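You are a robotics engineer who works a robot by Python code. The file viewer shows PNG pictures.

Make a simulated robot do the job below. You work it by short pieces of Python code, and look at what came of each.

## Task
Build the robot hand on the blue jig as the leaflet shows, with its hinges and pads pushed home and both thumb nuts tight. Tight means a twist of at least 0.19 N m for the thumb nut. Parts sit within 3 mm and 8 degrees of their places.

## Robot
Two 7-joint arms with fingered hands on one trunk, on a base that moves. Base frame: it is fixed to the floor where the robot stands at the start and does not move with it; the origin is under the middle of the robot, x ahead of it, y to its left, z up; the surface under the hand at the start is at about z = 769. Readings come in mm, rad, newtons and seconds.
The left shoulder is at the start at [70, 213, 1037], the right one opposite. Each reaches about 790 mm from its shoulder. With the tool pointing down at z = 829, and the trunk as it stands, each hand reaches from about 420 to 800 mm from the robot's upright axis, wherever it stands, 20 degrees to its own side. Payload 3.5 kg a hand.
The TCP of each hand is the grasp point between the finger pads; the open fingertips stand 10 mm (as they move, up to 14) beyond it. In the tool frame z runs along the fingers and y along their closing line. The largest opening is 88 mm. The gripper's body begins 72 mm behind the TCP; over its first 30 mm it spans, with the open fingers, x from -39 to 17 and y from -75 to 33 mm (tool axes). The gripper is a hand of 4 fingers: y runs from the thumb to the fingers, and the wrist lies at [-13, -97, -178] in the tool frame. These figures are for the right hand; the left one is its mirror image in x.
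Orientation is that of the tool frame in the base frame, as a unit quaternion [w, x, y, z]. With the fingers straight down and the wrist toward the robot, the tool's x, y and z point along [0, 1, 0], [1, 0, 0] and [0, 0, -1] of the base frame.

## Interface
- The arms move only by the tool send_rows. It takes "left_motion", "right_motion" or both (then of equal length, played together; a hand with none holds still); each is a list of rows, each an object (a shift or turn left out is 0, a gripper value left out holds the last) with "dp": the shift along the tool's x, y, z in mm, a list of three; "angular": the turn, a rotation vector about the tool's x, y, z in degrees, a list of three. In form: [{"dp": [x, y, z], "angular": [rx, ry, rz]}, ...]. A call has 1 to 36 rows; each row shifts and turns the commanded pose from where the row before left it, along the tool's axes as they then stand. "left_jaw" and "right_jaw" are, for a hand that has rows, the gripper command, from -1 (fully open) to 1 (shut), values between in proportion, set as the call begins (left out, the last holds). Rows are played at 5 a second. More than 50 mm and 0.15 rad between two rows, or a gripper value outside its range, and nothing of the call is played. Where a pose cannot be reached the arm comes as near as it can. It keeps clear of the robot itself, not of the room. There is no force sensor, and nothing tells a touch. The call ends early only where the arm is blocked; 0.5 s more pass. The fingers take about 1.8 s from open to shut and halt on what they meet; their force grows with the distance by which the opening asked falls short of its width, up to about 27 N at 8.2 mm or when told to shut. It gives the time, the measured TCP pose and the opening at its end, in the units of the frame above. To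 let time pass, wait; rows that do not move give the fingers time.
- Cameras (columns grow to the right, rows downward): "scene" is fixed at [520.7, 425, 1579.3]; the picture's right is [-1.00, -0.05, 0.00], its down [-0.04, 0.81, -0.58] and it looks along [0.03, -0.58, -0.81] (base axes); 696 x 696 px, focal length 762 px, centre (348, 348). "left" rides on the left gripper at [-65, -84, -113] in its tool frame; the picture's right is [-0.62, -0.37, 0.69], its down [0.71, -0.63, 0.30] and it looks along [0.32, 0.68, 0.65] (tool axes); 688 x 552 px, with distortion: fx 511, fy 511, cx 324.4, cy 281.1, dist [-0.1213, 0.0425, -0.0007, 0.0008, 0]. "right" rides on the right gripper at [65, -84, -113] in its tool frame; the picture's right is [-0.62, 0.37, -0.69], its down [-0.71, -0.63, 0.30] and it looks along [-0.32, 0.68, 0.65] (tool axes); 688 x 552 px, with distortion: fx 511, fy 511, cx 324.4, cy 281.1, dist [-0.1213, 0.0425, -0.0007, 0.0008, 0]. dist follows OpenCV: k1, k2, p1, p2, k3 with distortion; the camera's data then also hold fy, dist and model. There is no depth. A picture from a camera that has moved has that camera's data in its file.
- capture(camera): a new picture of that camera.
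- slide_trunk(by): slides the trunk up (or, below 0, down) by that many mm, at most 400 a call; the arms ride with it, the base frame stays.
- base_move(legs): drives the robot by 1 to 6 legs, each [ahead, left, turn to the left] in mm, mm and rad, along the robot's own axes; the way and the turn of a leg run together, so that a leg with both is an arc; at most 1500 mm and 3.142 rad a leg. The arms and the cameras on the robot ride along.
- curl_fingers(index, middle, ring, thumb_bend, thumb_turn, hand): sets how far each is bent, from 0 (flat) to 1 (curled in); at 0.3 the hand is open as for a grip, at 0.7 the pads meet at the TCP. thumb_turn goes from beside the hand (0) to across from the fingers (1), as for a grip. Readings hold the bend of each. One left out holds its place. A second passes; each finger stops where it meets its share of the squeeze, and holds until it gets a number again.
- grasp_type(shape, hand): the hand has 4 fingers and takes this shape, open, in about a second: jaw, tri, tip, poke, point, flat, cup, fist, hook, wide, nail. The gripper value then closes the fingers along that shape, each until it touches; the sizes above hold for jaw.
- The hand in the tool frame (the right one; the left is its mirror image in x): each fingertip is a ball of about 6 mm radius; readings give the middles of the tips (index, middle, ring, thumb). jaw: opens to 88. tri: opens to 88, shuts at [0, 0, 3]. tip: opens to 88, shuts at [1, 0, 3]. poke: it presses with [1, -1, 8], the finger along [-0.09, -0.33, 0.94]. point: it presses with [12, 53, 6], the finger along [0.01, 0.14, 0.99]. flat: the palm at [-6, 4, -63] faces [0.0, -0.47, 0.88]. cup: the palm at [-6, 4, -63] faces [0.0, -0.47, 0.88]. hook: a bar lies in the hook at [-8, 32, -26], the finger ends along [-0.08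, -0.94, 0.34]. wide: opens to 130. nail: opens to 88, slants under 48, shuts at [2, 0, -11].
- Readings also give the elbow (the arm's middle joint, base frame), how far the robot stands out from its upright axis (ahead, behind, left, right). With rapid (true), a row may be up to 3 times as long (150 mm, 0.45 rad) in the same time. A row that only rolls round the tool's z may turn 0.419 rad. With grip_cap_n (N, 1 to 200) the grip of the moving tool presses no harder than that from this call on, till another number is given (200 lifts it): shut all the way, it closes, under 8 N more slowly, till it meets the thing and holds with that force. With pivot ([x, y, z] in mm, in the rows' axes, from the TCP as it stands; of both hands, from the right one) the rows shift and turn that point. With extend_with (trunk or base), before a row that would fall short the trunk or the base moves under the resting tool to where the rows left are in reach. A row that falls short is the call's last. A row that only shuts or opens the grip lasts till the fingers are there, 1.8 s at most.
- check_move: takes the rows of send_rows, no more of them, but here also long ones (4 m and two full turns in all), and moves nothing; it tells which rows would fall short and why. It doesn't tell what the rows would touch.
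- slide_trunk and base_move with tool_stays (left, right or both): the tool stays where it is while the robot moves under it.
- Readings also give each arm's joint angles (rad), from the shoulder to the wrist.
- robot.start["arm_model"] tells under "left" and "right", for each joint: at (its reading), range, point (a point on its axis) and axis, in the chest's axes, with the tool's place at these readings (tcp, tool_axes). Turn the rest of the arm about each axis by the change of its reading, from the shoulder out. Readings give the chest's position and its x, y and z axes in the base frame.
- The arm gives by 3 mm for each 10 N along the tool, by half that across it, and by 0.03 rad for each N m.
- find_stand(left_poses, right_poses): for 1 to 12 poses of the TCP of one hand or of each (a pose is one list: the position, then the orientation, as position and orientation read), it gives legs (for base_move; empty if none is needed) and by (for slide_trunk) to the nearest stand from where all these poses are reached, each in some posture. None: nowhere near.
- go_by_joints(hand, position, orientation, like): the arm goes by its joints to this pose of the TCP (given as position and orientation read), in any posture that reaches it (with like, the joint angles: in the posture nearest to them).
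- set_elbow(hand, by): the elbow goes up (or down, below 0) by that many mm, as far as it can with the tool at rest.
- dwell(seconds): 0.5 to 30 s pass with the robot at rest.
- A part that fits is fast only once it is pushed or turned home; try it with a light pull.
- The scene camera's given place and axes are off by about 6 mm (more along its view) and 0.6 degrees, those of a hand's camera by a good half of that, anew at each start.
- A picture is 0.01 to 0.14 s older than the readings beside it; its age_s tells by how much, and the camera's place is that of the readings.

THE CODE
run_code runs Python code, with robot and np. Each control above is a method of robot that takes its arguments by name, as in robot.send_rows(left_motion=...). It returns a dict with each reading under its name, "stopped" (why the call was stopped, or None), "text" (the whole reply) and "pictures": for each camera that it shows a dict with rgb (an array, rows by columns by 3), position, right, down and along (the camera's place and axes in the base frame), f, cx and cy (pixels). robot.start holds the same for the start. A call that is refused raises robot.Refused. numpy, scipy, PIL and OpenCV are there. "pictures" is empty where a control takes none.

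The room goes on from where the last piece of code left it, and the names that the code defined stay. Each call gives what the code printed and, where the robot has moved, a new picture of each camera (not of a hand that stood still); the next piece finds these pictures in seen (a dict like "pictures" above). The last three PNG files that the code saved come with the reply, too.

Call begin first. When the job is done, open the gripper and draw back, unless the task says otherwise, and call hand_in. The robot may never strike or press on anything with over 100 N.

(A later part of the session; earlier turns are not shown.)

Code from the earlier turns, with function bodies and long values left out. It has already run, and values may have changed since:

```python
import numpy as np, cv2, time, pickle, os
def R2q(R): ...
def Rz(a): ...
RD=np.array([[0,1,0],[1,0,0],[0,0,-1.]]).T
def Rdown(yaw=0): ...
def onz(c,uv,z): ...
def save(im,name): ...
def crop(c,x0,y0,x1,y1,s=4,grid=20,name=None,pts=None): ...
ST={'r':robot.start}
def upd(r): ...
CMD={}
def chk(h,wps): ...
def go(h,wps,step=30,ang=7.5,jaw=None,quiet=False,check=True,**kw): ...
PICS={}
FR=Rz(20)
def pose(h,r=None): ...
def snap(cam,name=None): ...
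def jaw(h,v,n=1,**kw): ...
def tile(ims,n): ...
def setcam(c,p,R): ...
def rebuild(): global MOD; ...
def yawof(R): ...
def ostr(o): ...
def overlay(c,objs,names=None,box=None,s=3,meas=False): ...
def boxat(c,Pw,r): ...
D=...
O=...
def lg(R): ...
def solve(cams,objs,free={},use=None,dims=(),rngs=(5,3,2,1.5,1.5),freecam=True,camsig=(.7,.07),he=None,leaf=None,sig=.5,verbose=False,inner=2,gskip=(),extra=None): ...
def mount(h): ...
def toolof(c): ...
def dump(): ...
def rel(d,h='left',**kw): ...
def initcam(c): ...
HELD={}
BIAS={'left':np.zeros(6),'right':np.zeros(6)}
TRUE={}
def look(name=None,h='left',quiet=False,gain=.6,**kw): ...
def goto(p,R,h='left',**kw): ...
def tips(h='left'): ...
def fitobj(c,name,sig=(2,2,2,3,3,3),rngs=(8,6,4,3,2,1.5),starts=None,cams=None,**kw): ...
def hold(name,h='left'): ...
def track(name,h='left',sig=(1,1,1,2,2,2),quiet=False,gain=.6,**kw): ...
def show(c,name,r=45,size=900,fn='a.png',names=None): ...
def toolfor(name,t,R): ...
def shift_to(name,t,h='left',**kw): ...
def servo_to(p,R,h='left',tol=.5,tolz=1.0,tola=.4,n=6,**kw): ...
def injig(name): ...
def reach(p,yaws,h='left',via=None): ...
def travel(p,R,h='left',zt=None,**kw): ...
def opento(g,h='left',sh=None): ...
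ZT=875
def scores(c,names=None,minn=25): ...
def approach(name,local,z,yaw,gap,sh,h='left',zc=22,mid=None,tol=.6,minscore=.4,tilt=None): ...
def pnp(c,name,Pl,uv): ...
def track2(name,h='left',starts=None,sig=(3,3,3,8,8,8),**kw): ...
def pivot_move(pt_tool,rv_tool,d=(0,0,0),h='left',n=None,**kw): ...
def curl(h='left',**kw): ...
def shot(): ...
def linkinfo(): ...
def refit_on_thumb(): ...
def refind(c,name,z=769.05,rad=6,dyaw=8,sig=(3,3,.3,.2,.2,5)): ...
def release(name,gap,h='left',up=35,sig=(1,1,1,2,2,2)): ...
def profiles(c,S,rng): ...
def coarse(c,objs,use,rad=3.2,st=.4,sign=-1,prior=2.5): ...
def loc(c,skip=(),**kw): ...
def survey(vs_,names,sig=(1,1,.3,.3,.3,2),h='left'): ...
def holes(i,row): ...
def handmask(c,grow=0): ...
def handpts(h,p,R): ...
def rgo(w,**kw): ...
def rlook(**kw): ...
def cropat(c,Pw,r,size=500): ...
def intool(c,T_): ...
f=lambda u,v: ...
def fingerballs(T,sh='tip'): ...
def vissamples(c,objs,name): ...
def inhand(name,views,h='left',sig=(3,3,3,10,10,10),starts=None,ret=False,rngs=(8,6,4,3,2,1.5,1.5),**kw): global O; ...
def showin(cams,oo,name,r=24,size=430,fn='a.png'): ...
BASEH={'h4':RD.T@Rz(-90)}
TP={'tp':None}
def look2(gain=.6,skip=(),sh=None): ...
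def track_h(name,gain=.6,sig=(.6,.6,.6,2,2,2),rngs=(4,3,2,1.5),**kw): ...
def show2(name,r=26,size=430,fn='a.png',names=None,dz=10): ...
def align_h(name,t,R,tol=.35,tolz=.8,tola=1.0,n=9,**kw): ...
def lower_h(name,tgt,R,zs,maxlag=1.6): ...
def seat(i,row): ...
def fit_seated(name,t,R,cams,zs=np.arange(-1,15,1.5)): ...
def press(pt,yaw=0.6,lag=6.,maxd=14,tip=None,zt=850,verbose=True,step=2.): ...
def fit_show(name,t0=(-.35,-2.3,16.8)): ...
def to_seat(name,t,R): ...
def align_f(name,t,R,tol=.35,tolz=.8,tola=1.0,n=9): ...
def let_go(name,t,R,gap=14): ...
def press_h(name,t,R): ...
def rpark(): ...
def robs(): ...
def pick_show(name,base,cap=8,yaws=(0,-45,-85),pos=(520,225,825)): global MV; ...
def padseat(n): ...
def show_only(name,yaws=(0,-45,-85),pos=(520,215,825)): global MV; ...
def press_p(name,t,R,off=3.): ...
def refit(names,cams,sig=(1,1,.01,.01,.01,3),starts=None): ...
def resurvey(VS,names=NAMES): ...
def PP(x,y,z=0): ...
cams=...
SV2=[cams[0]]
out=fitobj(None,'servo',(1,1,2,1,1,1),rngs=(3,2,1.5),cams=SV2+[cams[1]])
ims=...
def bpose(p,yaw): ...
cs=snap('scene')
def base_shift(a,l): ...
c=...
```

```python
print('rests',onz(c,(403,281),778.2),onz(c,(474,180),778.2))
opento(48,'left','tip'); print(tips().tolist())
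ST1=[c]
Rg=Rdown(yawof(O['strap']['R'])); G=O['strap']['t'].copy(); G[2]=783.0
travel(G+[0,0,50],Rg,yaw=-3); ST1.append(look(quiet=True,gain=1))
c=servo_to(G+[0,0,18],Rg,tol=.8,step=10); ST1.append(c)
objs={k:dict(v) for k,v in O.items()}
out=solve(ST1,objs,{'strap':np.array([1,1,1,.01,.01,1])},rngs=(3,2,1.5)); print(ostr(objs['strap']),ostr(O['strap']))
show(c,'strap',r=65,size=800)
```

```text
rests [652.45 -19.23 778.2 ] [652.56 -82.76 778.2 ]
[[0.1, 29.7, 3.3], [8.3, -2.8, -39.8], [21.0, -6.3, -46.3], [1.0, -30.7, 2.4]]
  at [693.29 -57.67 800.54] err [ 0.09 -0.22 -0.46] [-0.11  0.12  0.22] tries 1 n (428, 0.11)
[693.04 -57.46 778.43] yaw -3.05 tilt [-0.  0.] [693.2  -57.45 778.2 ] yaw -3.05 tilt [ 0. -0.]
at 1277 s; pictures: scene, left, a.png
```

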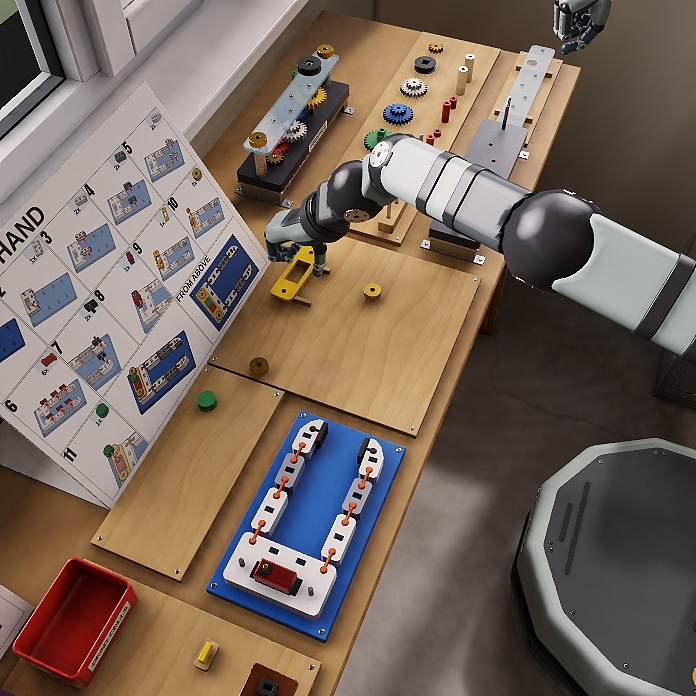

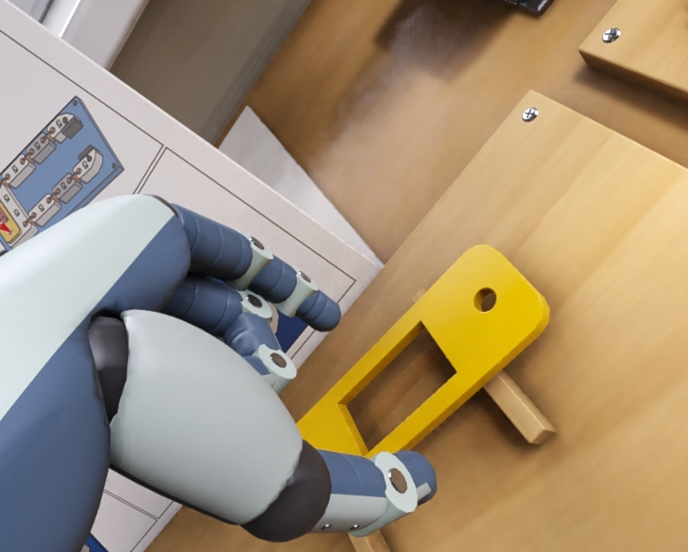

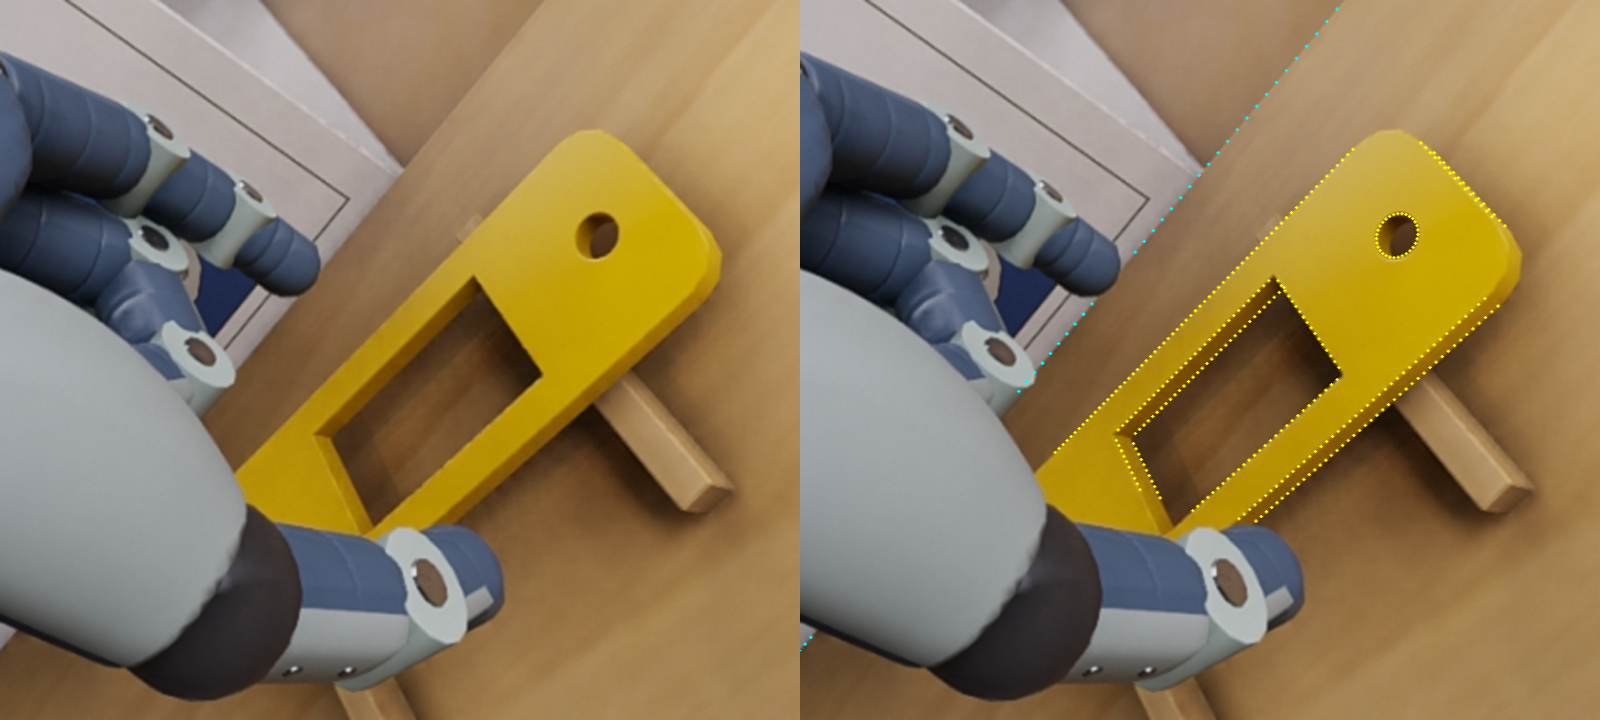

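```python
G[2]=783.2; Gm=G-Rg@[.4,-.8,0]
c=servo_to(Gm,Rg,tol=.5,tolz=.45,step=5,n=8)
jaw('left',1,grip_cap_n=10); print('gap',ST['r']['left_finger_gap'],tips().tolist())
hold('strap'); BASEH['strap']=RD.T@Rz(0)
c0=track('strap',sig=(2,2,.5,3,3,4),starts=[np.zeros(6),[1.2,0,0,0,0,0],[-1.2,0,0,0,0,0]],gain=0)
upd(robot.dwell(seconds=2)); c0=track('strap',sig=(1,1,1,3,3,3),gain=0)
rel((0,0,4),step=2); c=track('strap',sig=(1,1,1,3,3,3),gain=0); print(lg(HELD['strap'][2]@BASEH['strap'].T),tips().tolist())
for i in range(2):
    upd(robot.dwell(seconds=2)); c=track('strap',sig=(1,1,1,3,3,3),gain=0)
show(c,'strap',r=65,size=800)
```

```text
at [693.85 -58.29 783.34] err [-0.13 -0.39  0.14] [-0.09  0.12  0.29] tries 3 n (394, 0.12)
gap 30.6 [[-1.2, 18.8, 2.9], [7.1, -3.6, -45.3], [20.8, -5.9, -51.1], [-0.4, -21.7, 1.7]]
   strap [692.07 -58.01 778.67] yaw -3.57 tilt [-0.16  0.11] | in hand [ 0.2  -1.6   4.76] slip [-0.95 -0.56  0.37] [-0.18  0.11 -0.52] | fit (265, 0.12) (226, 270) cam (84, 0.06) t-c [ 2.56  1.2  -1.94]
   strap [692.53 -57.86 778.76] yaw -2.77 tilt [0.12 0.58] | in hand [ 0.35 -1.15  4.85] slip [ 0.45  0.13 -0.09] [0.29 0.49 0.79] | fit (273, 0.11) (234, 277) cam (85, 0.05) t-c [ 2.56  1.23 -1.76]
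   strap [692.36 -58.12 782.83] yaw -2.94 tilt [0.07 0.79] | in hand [ 0.34 -1.14  4.99] slip [ 0.02 -0.02 -0.14] [-0.03  0.23 -0.1 ] | fit (271, 0.13) (223, 277) cam (85, 0.1) t-c [ 2.38  0.99 -1.55]
[0.71 0.12 0.13] [[0.7, 20.3, 3.0], [7.5, -1.6, -48.7], [21.7, -4.7, -55.9], [-0.4, -21.7, 1.7]]
   strap [692.38 -57.91 782.82] yaw -2.94 tilt [0.07 0.78] | in hand [ 0.33 -1.13  5.  ] slip [ 0. -0. -0.] [-0.  0. -0.] | fit (269, 0.12) (223, 277) cam (87, 0.08) t-c [ 2.4   1.2  -1.56]
   strap [692.38 -57.89 782.84] yaw -2.94 tilt [0.08 0.79] | in hand [ 0.33 -1.14  4.99] slip [-0.   -0.    0.01] [ 0.  0. -0.] | fit (270, 0.12) (224, 277) cam (87, 0.08) t-c [ 2.4   1.22 -1.55]
at 1287 s; pictures: scene, left, a.png
```

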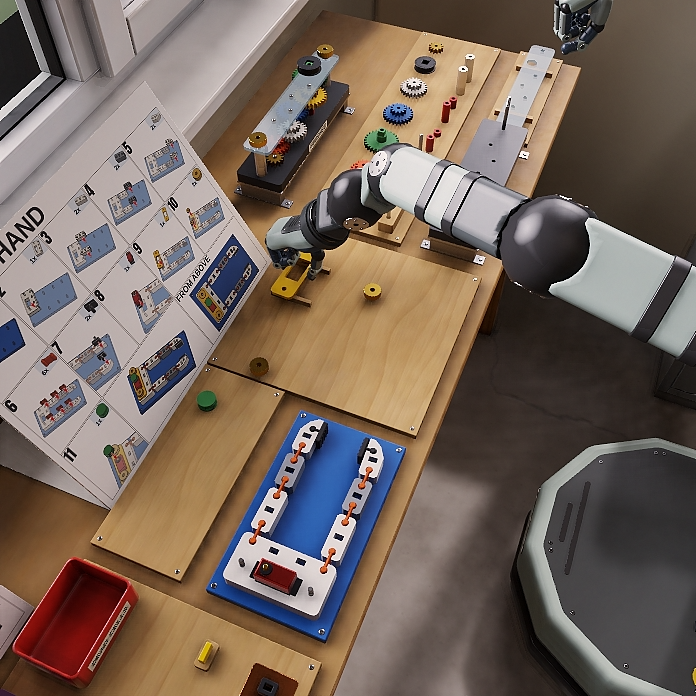

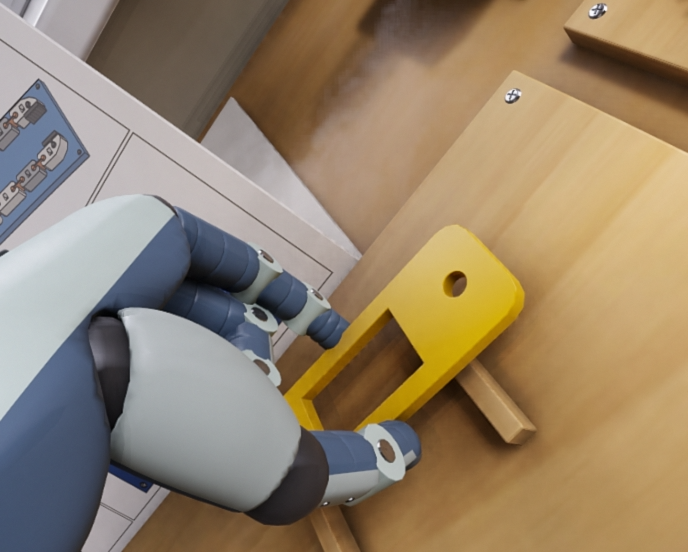

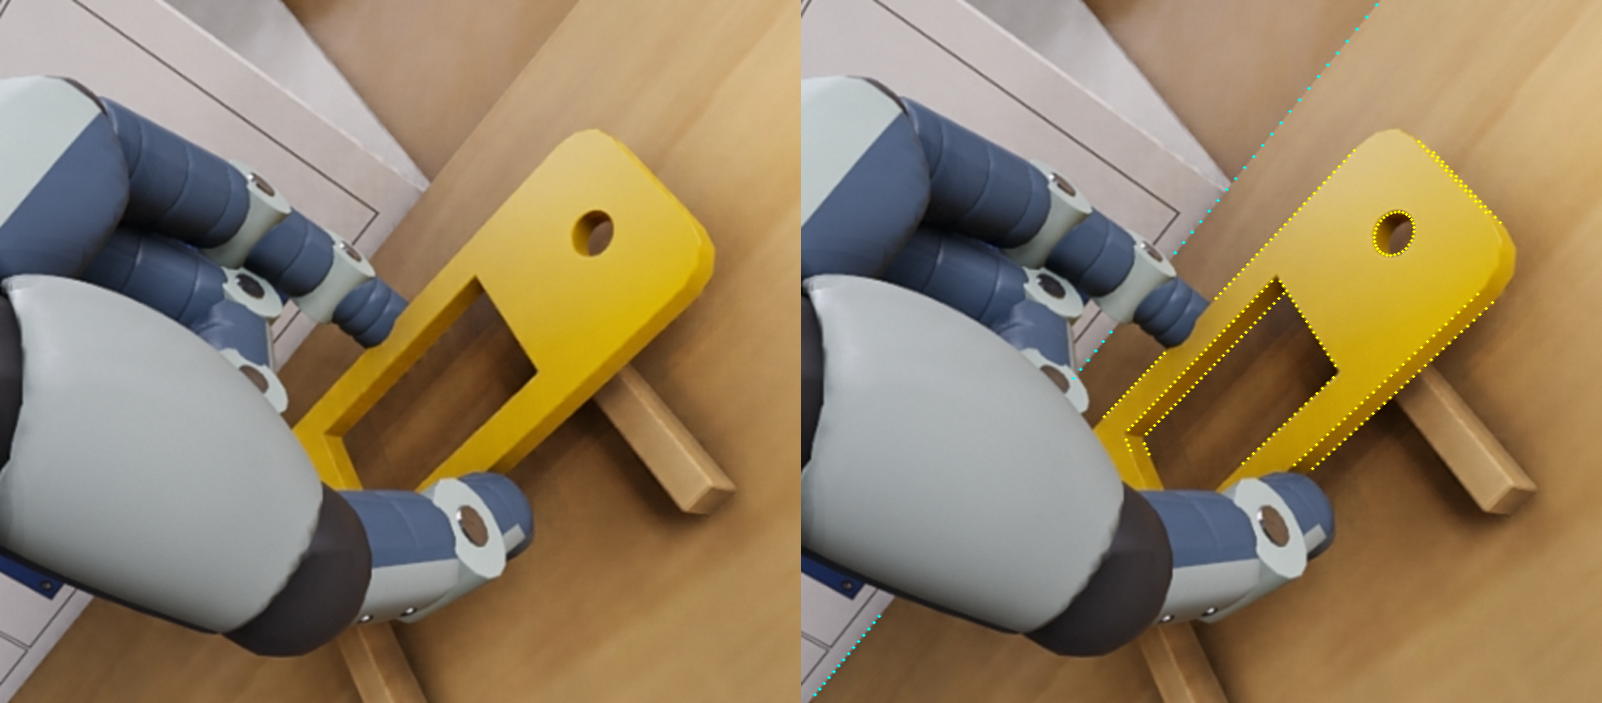

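```python
rel((0,0,45),step=8)
travel([590,-10,850],Rdown(-10),yaw=-10,zt=850,step=15); c=track('strap')
base_shift(0,120); c=track('strap',gain=1)
travel([530,290,855],Rdown(-50),yaw=-50,zt=855,step=15); c=track('strap',gain=1)
robs()
tp=[(.5,20,3),(7,-2,-48),(21,-4,-52),(-.4,-21.7,1.7)]; TP['tp']=tp
t=PP(-D['sx'],0,19.9); R=Rz(yawof(O['palm']['R']))
p,Rt=toolfor('strap',t+[0,0,40],R); y=yawof(Rt@RD.T); print('tool yaw',y,p)
travel(p,Rt,zt=855,yaw=y,step=15); out=track_h('strap',gain=1); print(out['score'],HELD['strap'][1],lg(HELD['strap'][2]@BASEH['strap'].T))
show2('strap',r=62,dz=0)
```

```text
strap [588.66  -8.75 846.22] yaw -10.12 tilt [0.8  0.59] | in hand [ 0.38 -0.96  5.13] slip [ 0.18  0.01 -0.15] [ 0.44 -0.15  0.24] | fit (277, 0.2) (205, 279) cam (351, 0.18) t-c [ 2.35  2.1  -0.75]
None [-38.2, -112.7, -0.33] [-1.9, -1.5, -0.329]
left reading-cmd [ 2.99  4.13 -0.91] [ 0.16 -0.08  0.07]
right reading-cmd [1.42 2.05 0.9 ] [0.29 0.14 0.15]
   strap [586.26 112.71 846.74] yaw -12.01 tilt [1.01 0.75] | in hand [ 0.79 -1.03  5.04] slip [0.   0.42 0.1 ] [ 0.2   0.12 -1.92] | fit (262, 0.26) (191, 281) cam (486, 0.15) t-c [ 3.99  5.64 -0.33]
   strap [527.91 290.77 849.36] yaw -48.04 tilt [0.28 0.81] | in hand [-0.44 -1.49  4.73] slip [-1.23 -0.44  0.31] [-0.7   0.91  3.47] | fit (259, 0.22) (191, 269) cam (2271, 0.16) t-c [ 3.19  5.56 -1.24]
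tool yaw -90.87267522546367 [523.43 349.32 836.63]
(343, 630) [ 0.25 -1.55  4.83] [ 0.84 -0.07  0.36]
at 1305 s; pictures: scene, right, left, a.png
```

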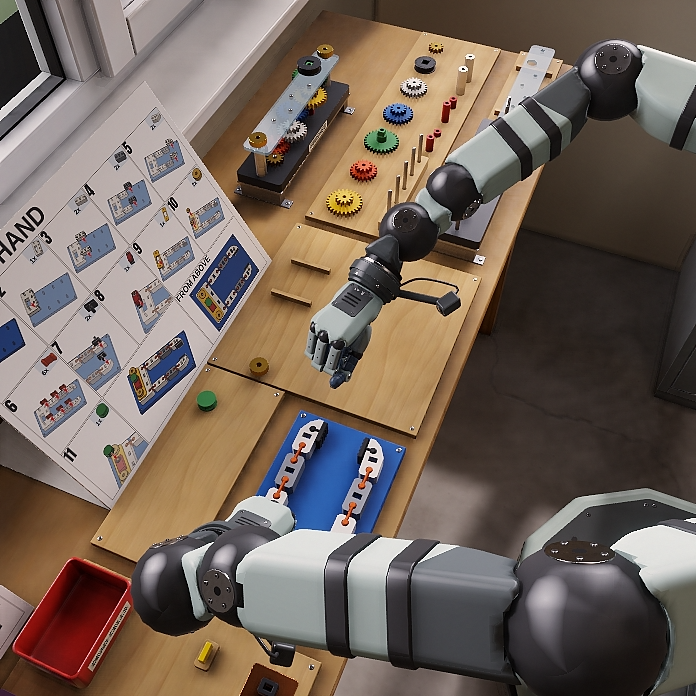

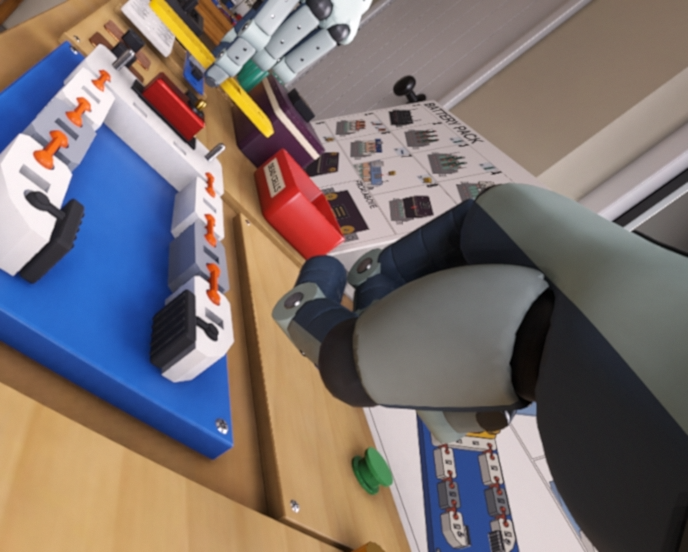

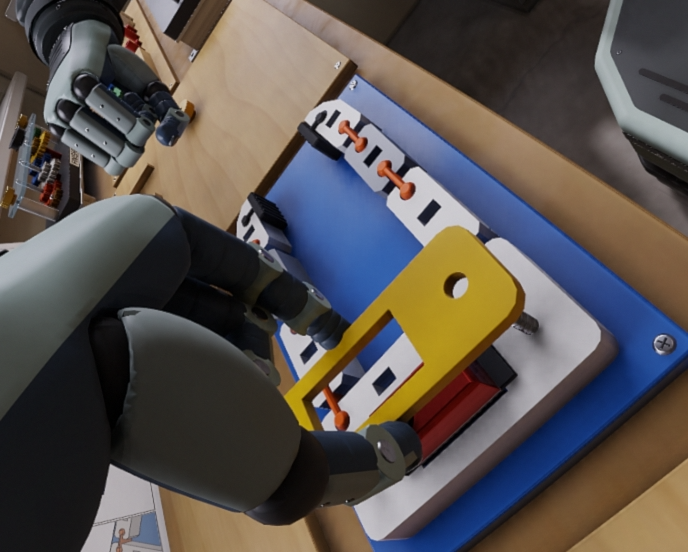

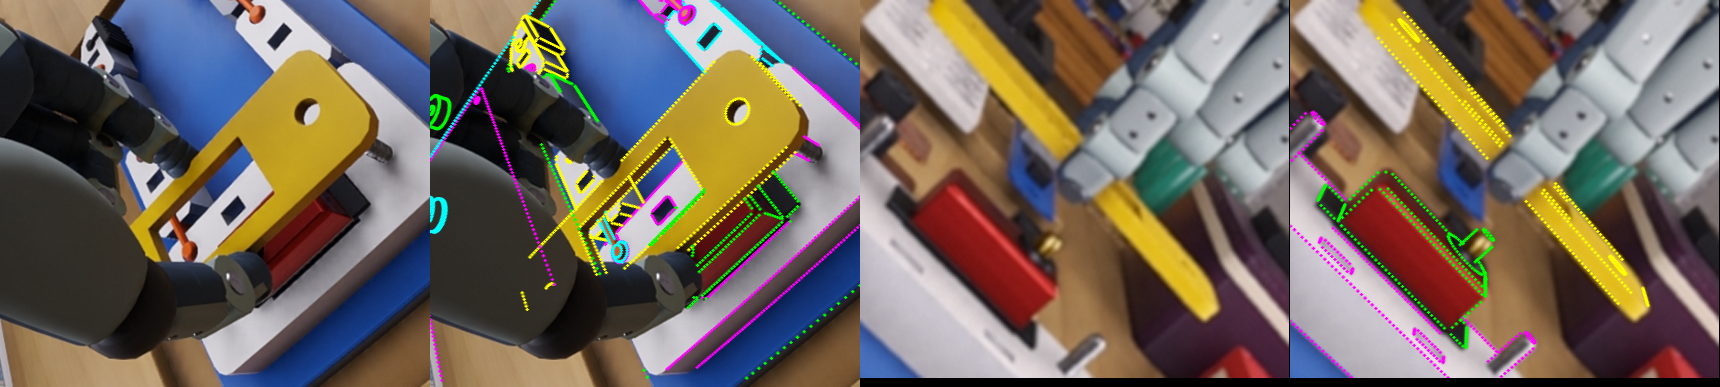

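```python
KEEPMASK=[True]
def look2(gain=.6,skip=(),sh=None):
    cl=look(quiet=True,gain=gain,skip=skip); p,R=TRUE['left']; B_=fingerballs(TP['tp'] if TP['tp'] is not None else tips(),sh or ST['r']['left_shape']); B_[:,:3]=B_[:,:3]@R.T+p
    cr=snap('right'); cr['mask']=handmask(cr); cr['occ']=B_; initcam(cr)
    if 'right' in TRUE and np.linalg.norm(TRUE['right'][0]-toolof(cr)[0])<4:
        t,M=mount('right'); setcam(cr,TRUE['right'][0]+TRUE['right'][1]@t,TRUE['right'][1]@M)
    TRUE['right']=loc(cr,skip=skip); cl=dict(cl,occ=B_,mask=cl['mask'] if KEEPMASK[0] else None); PICS['l2']=(cl,cr); return cl,cr
def align_s(name,t,R,tol=.35,tolz=.8,tola=.5,tolt=.8,n=10,sig=(.6,.6,.6,1.5,1.5,1.5)):
    t=np.array(t,float); rot=True
    for i in range(n):
        if rot: p,Rt=toolfor(name,t,R); goto(p,Rt,check=(i==0),step=6)
        else: shift_to(name,t,step=6)
        h0=HELD[name]; out=track_h(name,gain=.7 if i<2 else .45,sig=sig,rngs=(6,4,3,2,1.5)); e=O[name]['t']-t; ea=lg(O[name]['R']@R.T); rot=abs(ea[2])>tola or np.abs(ea[:2]).max()>tolt
        print('    ',e,ea,'in hand',HELD[name][1],lg(HELD[name][2]@BASEH[name].T),out['score'])
        if np.hypot(*e[:2])<tol and abs(e[2])<tolz and not rot: break
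ts=t+R@[0,.2,0]
align_s('strap',ts+[0,0,28],R,tol=.8,n=3)
align_s('strap',ts+[0,0,18],R); show2('strap',r=62,dz=0)
```

```text
[ 0.31 -0.3  -0.66] [-0.34 -0.01  0.07] in hand [ 0.39 -1.36  5.09] [0.6  0.1  0.27] (362, 580)
     [-0.13  0.32 -0.53] [-0.41 -0.03  0.06] in hand [ 0.42 -1.31  5.17] [0.5  0.05 0.26] (386, 580)
at 1307 s; pictures: scene, left, a.png
```

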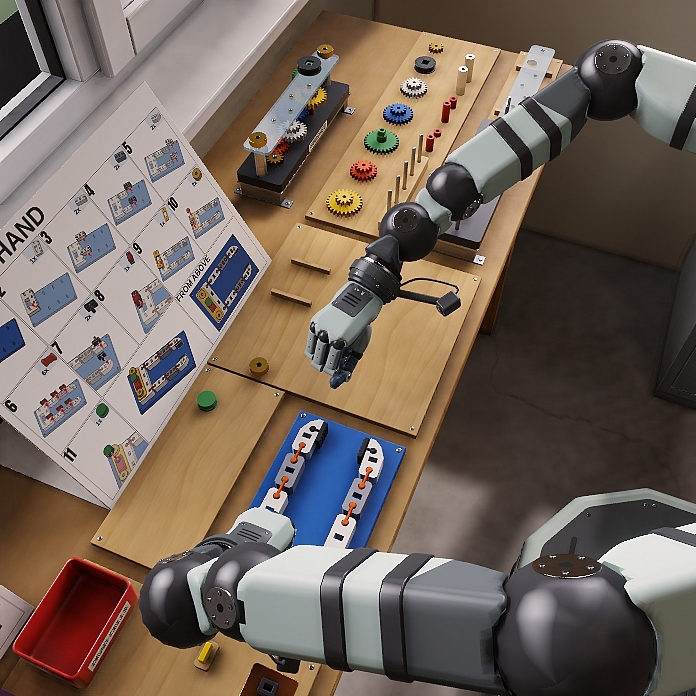

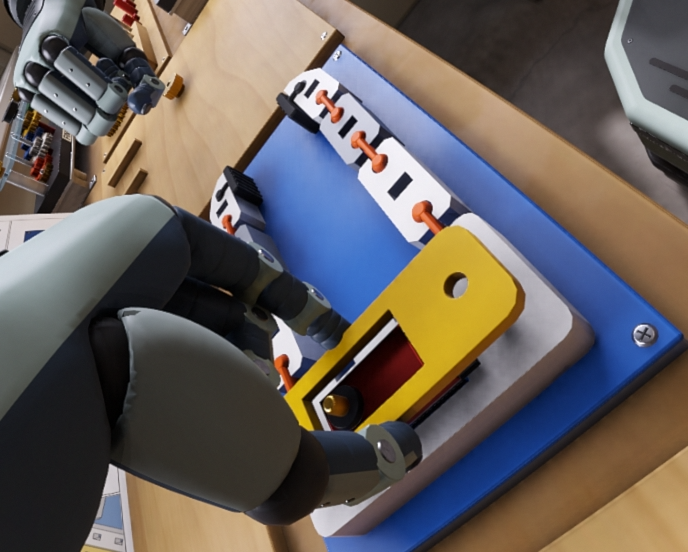

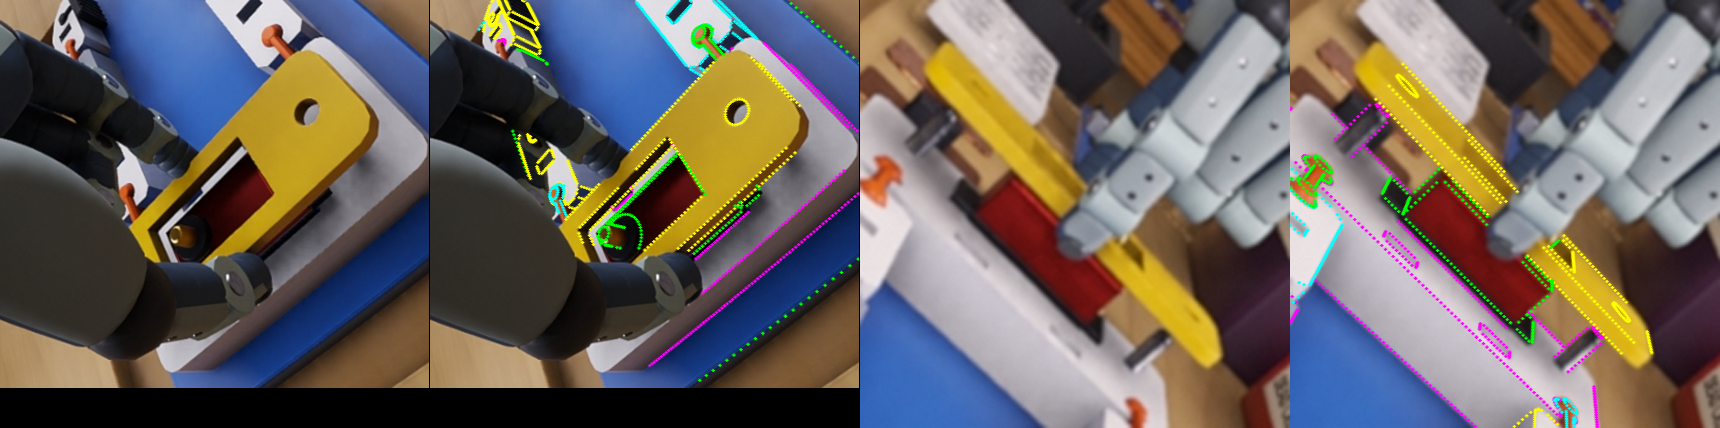

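```python
def lower_s(name,tgt,R,zs,maxlag=1.7,maxtilt=2.0,corr=.5):
    for z in zs:
        e0=O[name]['t']-tgt; cur=CMD['left'][0].copy()
        d=np.r_[-corr*e0[:2],(z-e0[2])]; d[2]=max(d[2],-3.5)
        go('left',(cur+d,CMD['left'][1]),quiet=True,check=False,step=2)
        out=track_h(name,gain=0,sig=(.6,.6,.6,2,2,2),rngs=(6,4,3,2,1.5)); e=O[name]['t']-tgt; ea=lg(O[name]['R']@R.T)
        print('   z',z,'part-seat',e,'ang',ea,'in hand',HELD[name][1],'arm',TRUE['left'][0]-CMD['left'][0]-BIAS['left'][:3],out['score'])
        if e[2]-z>maxlag or np.abs(ea[:2]).max()>maxtilt: print('   STOP'); return False
    return True
ok=lower_s('strap',ts,R,[15,13,11,8.5,6,3.5]); show2('strap',r=62,dz=0)
```

```text
z 15 part-seat [ 0.41  1.52 15.35] ang [ 0.08 -0.58 -0.02] in hand [ 0.43 -1.48  5.06] arm [0.41 1.3  0.1 ] (359, 594)
   z 13 part-seat [ 0.05 -0.21 12.91] ang [ 0.03  0.21 -0.17] in hand [ 0.38 -1.47  5.05] arm [0.32 0.34 0.01] (351, 568)
   z 11 part-seat [ 0.36 -0.39 11.16] ang [ 0.17  0.22 -0.02] in hand [ 0.41 -1.48  5.14] arm [0.62 0.05 0.27] (349, 543)
   z 8.5 part-seat [-0.4  -0.11  7.88] ang [ 0.09 -0.24  0.  ] in hand [ 0.46 -1.45  5.22] arm [-0.01  0.16 -0.28] (296, 459)
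   z 6 part-seat [-0.85  0.48  5.9 ] ang [ 0.07 -0.09 -0.14] in hand [ 0.55 -1.42  5.21] arm [-0.75  0.73 -0.39] (284, 435)
   z 3.5 part-seat [-0.49  0.18  4.8 ] ang [ 0.1   0.1  -0.19] in hand [ 0.44 -1.45  5.19] arm [-0.69  0.64  0.89] (278, 439)
at 1311 s; pictures: scene, left, a.png
```

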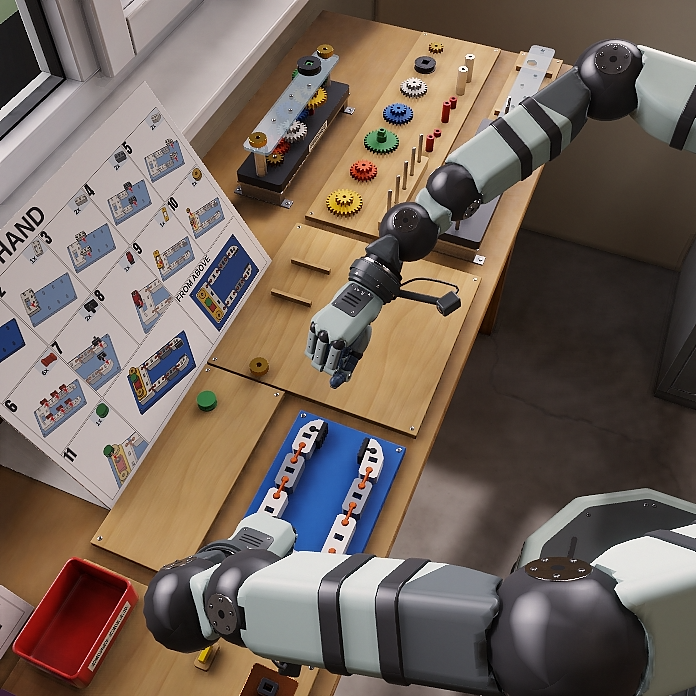

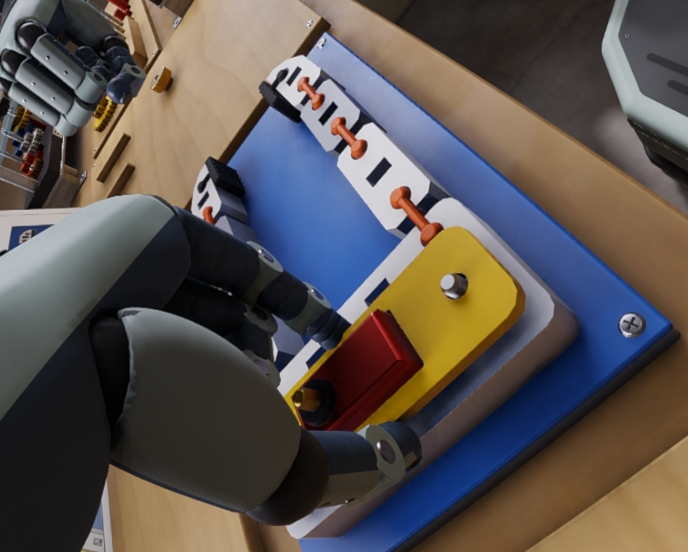

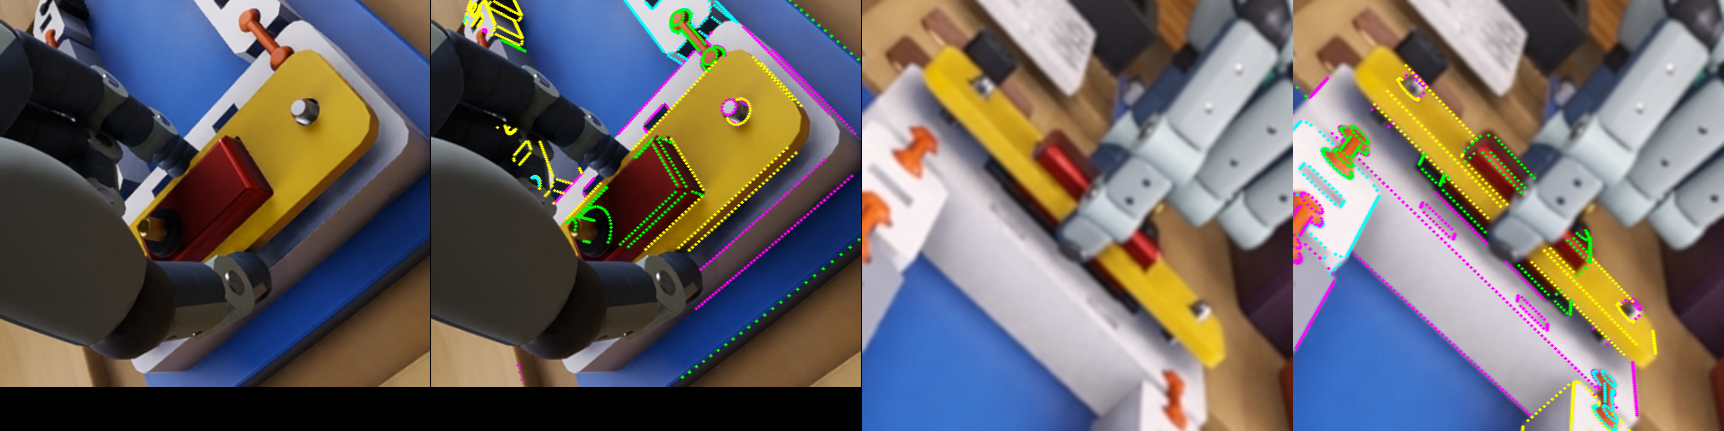

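```python
ok=lower_s('strap',ts,R,[3.0])
opento(42); del HELD['strap']; TP['tp']=None
O['strap']=dict(O['strap'],t=ts.copy(),R=R)
rel((0,0,5),step=3)
cams=look2(skip=['strap'],gain=0); out=fitobj(None,'strap',(.6,.6,3,2,2,1),rngs=(4,3,2,1.5),cams=list(cams),starts=[[0,0,z,0,0,0] for z in (0,1.5,3,5,8)]); print(injig('strap'),out['score'])
if injig('strap')[0][2]<23:
    rel((0,0,40),step=8)
    cams=look2(skip=['strap']); out=fitobj(None,'strap',(.6,.6,3,2,2,1),rngs=(4,3,2,1.5),cams=list(cams)); print(injig('strap'),out['score'])
ims=[]
for cc in cams:
    b=boxat(cc,O['strap']['t']+[0,0,5],62); ims.append(crop(cc,*b,800/(b[2]-b[0]),grid=0))
save(tile(ims,2),'a.png')
```

```text
z 3.0 part-seat [-0.46 -0.58  2.8 ] ang [ 0.03 -0.84 -0.14] in hand [ 0.46 -1.47  5.19] arm [-0.93 -0.04  0.7 ] (275, 439)
(array([-27.19,  -0.19,  21.14]), array([ 0.07,  0.67, -0.04])) (302, 487)
(array([-27.24,  -0.29,  21.21]), array([ 0.05,  0.84, -0.04])) (414, 577)
at 1315 s; pictures: scene, left, a.png
```

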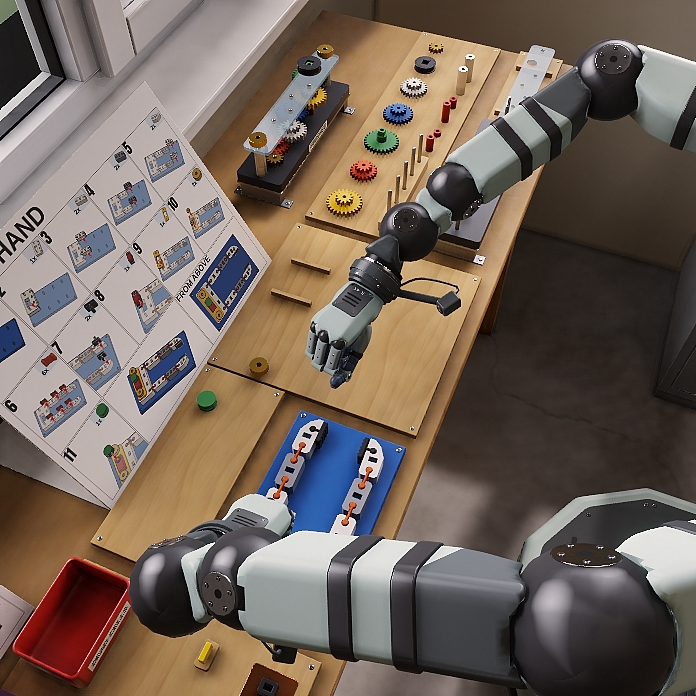

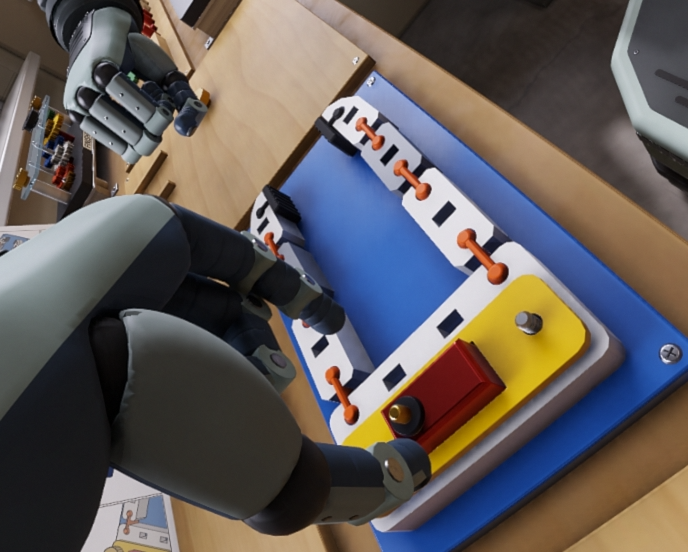

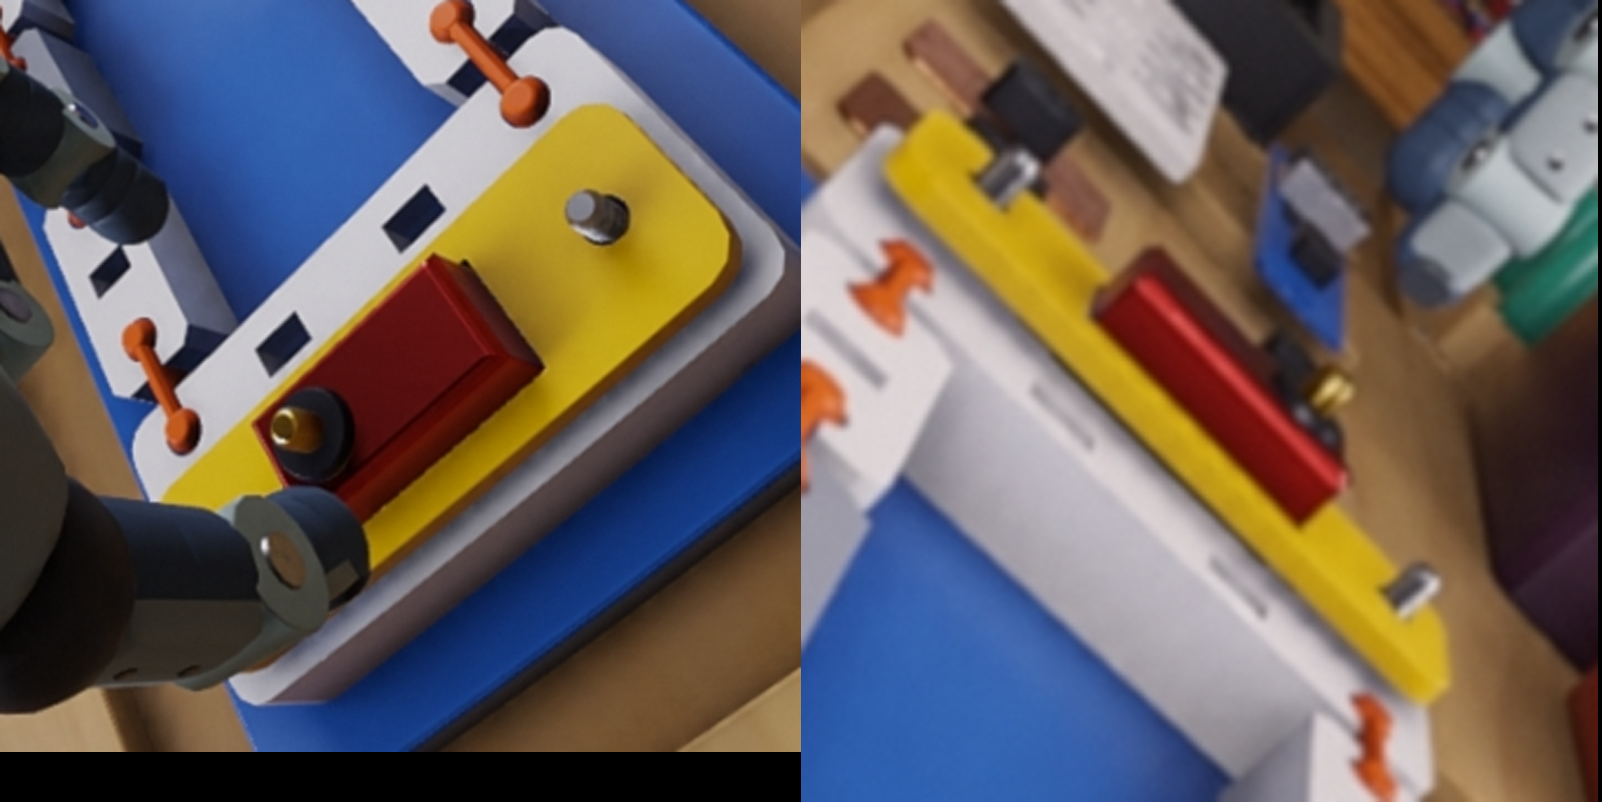

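```python
SN=PP(-D['sx'],-D['sy'],0); SF=PP(-D['sx'],D['sy'],0); print(SN,SF)
for S_ in (SN,SF):
    for ys in ([-45,-90,-120,-135],):
        w=[(np.r_[S_[:2],840],CMD['left'][1])]+[(np.r_[S_[:2],812],Rdown(y)) for y in (-90,-45,-90,-110,-120,-135)]
        print(chk('left',w)[:420])
SV3=[cams[0],cams[1]]
for (x,y,z,yw) in [(523,345,850,-45),(523,345,850,0),(523,345,850,45)]:
    travel([x,y,z],Rdown(yw),zt=850,yaw=yw); SV3.append(look(quiet=True,skip=['strap']))
out=fitobj(None,'strap',(.6,.6,3,2,2,1),rngs=(3,2,1.5),cams=SV3); print(injig('strap'),out['score'])
ims=[]
for c_ in SV3[2:]:
    b=boxat(c_,O['strap']['t']+[0,0,5],62); ims+=[crop(c_,*b,560/(b[2]-b[0]),grid=0)]
save(tile(ims,3),'a.png'); dump()
```

```text
[483.05 350.19 771.98] [563.05 351.3  771.98]
every row is in reach
left fingertips at the last pose, as now bent (base frame): [[553.0, 156.0, 808.0], [584.0, 162.0, 852.0], [593.0, 151.0, 858.0], [603.0, 179.0, 810.0]]
left hand would fall short: row 20, 21 (row 20: the arm is stretched; short by 2.0 mm and 0.105 rad; no clear posture reaches the last pose from here; it does with the base 100.0 mm ahead and 0.0 to the left; it does with the tool turned by [0.227, -0.471, 0.0] rad about the base axes; with extend_with the robot looks for a place from which the rows are in reach)
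left fingertips at the last pose, as now bent (base fr
(array([-27.01,  -0.16,  20.85]), array([ 0.09,  0.32, -0.13])) (1002, 1502)
at 1321 s; pictures: scene, left, a.png
```

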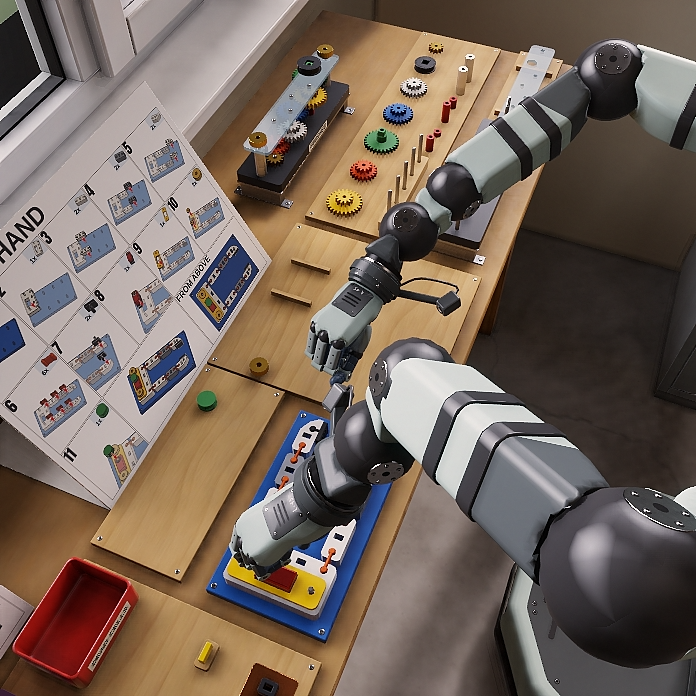

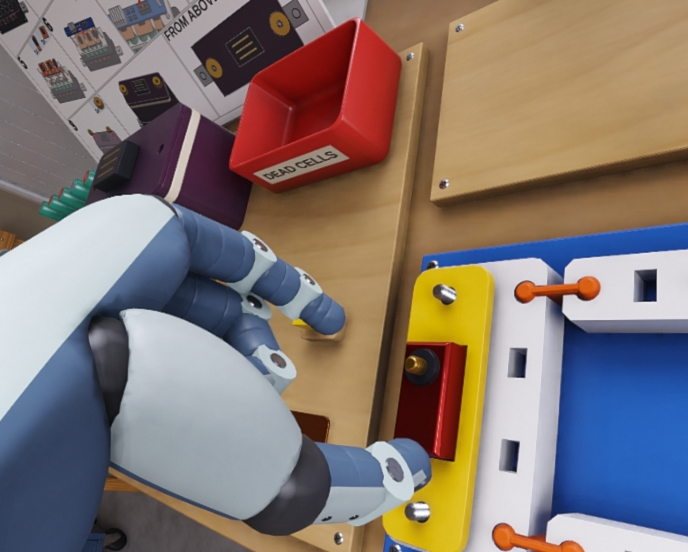

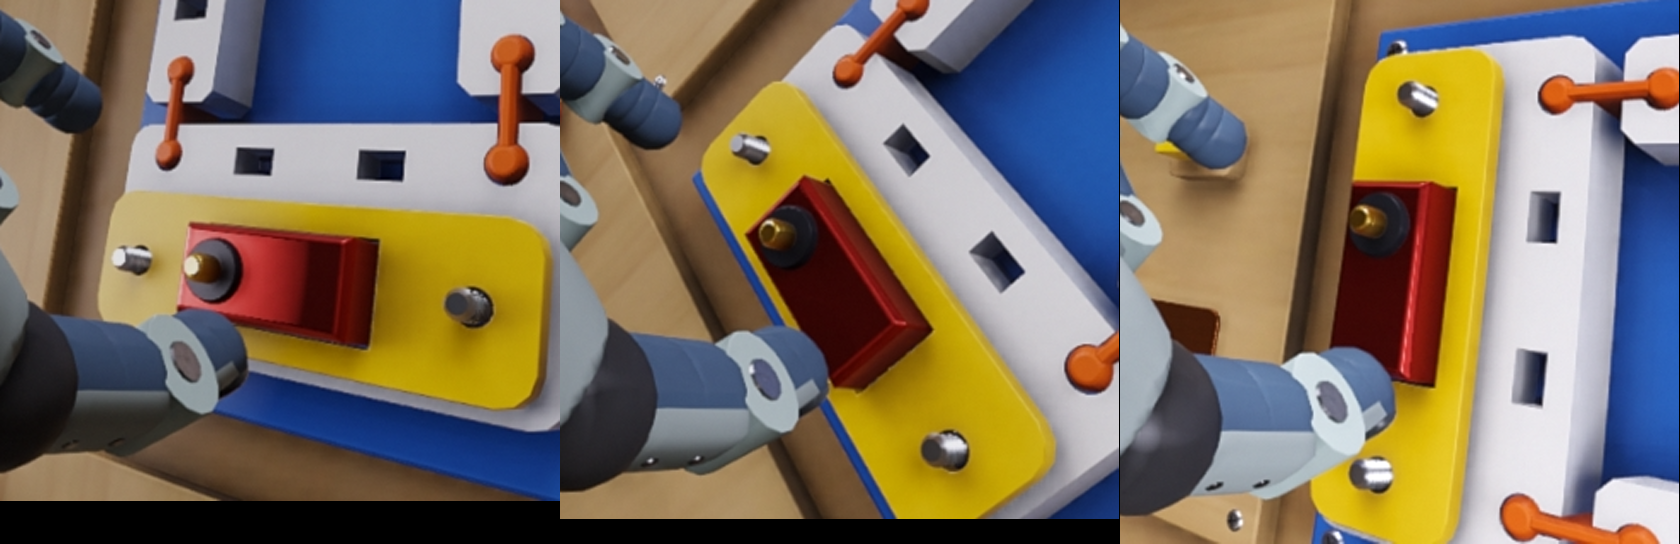

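```python
O['strap']['R']=Rz(yawof(O['strap']['R']))
travel([540,280,ZT],Rdown(0),yaw=0); rpark()
O['n1']['R']=Rz(0); O['n2']['R']=Rz(0)
c=approach('n1',(0,0),781.7,-10,36,'tip',mid=[0,-.8,3],tol=.4,zc=16)
show(c,'n1',r=35,size=700)
```

```text
tips [[0.2, 24.4, 3.5], [7.7, -3.1, -40.5], [20.5, -6.3, -45.0], [0.6, -25.4, 2.5]] gap 35.4
  scores {'n1': 0.64, 'trayA': 0.77, 'trayB': 0.94}
  at [670.25 107.12 797.03] err [-0.29  0.   -0.67] [-0.04 -0.12 -0.22] tries 2 n (268, 0.23)
  at [670.88 106.76 781.63] err [ 0.34 -0.36 -0.07] [-0.02 -0.09 -0.19] tries 6 n (223, 0.17)
at 1339 s; pictures: scene, right, left, a.png
```

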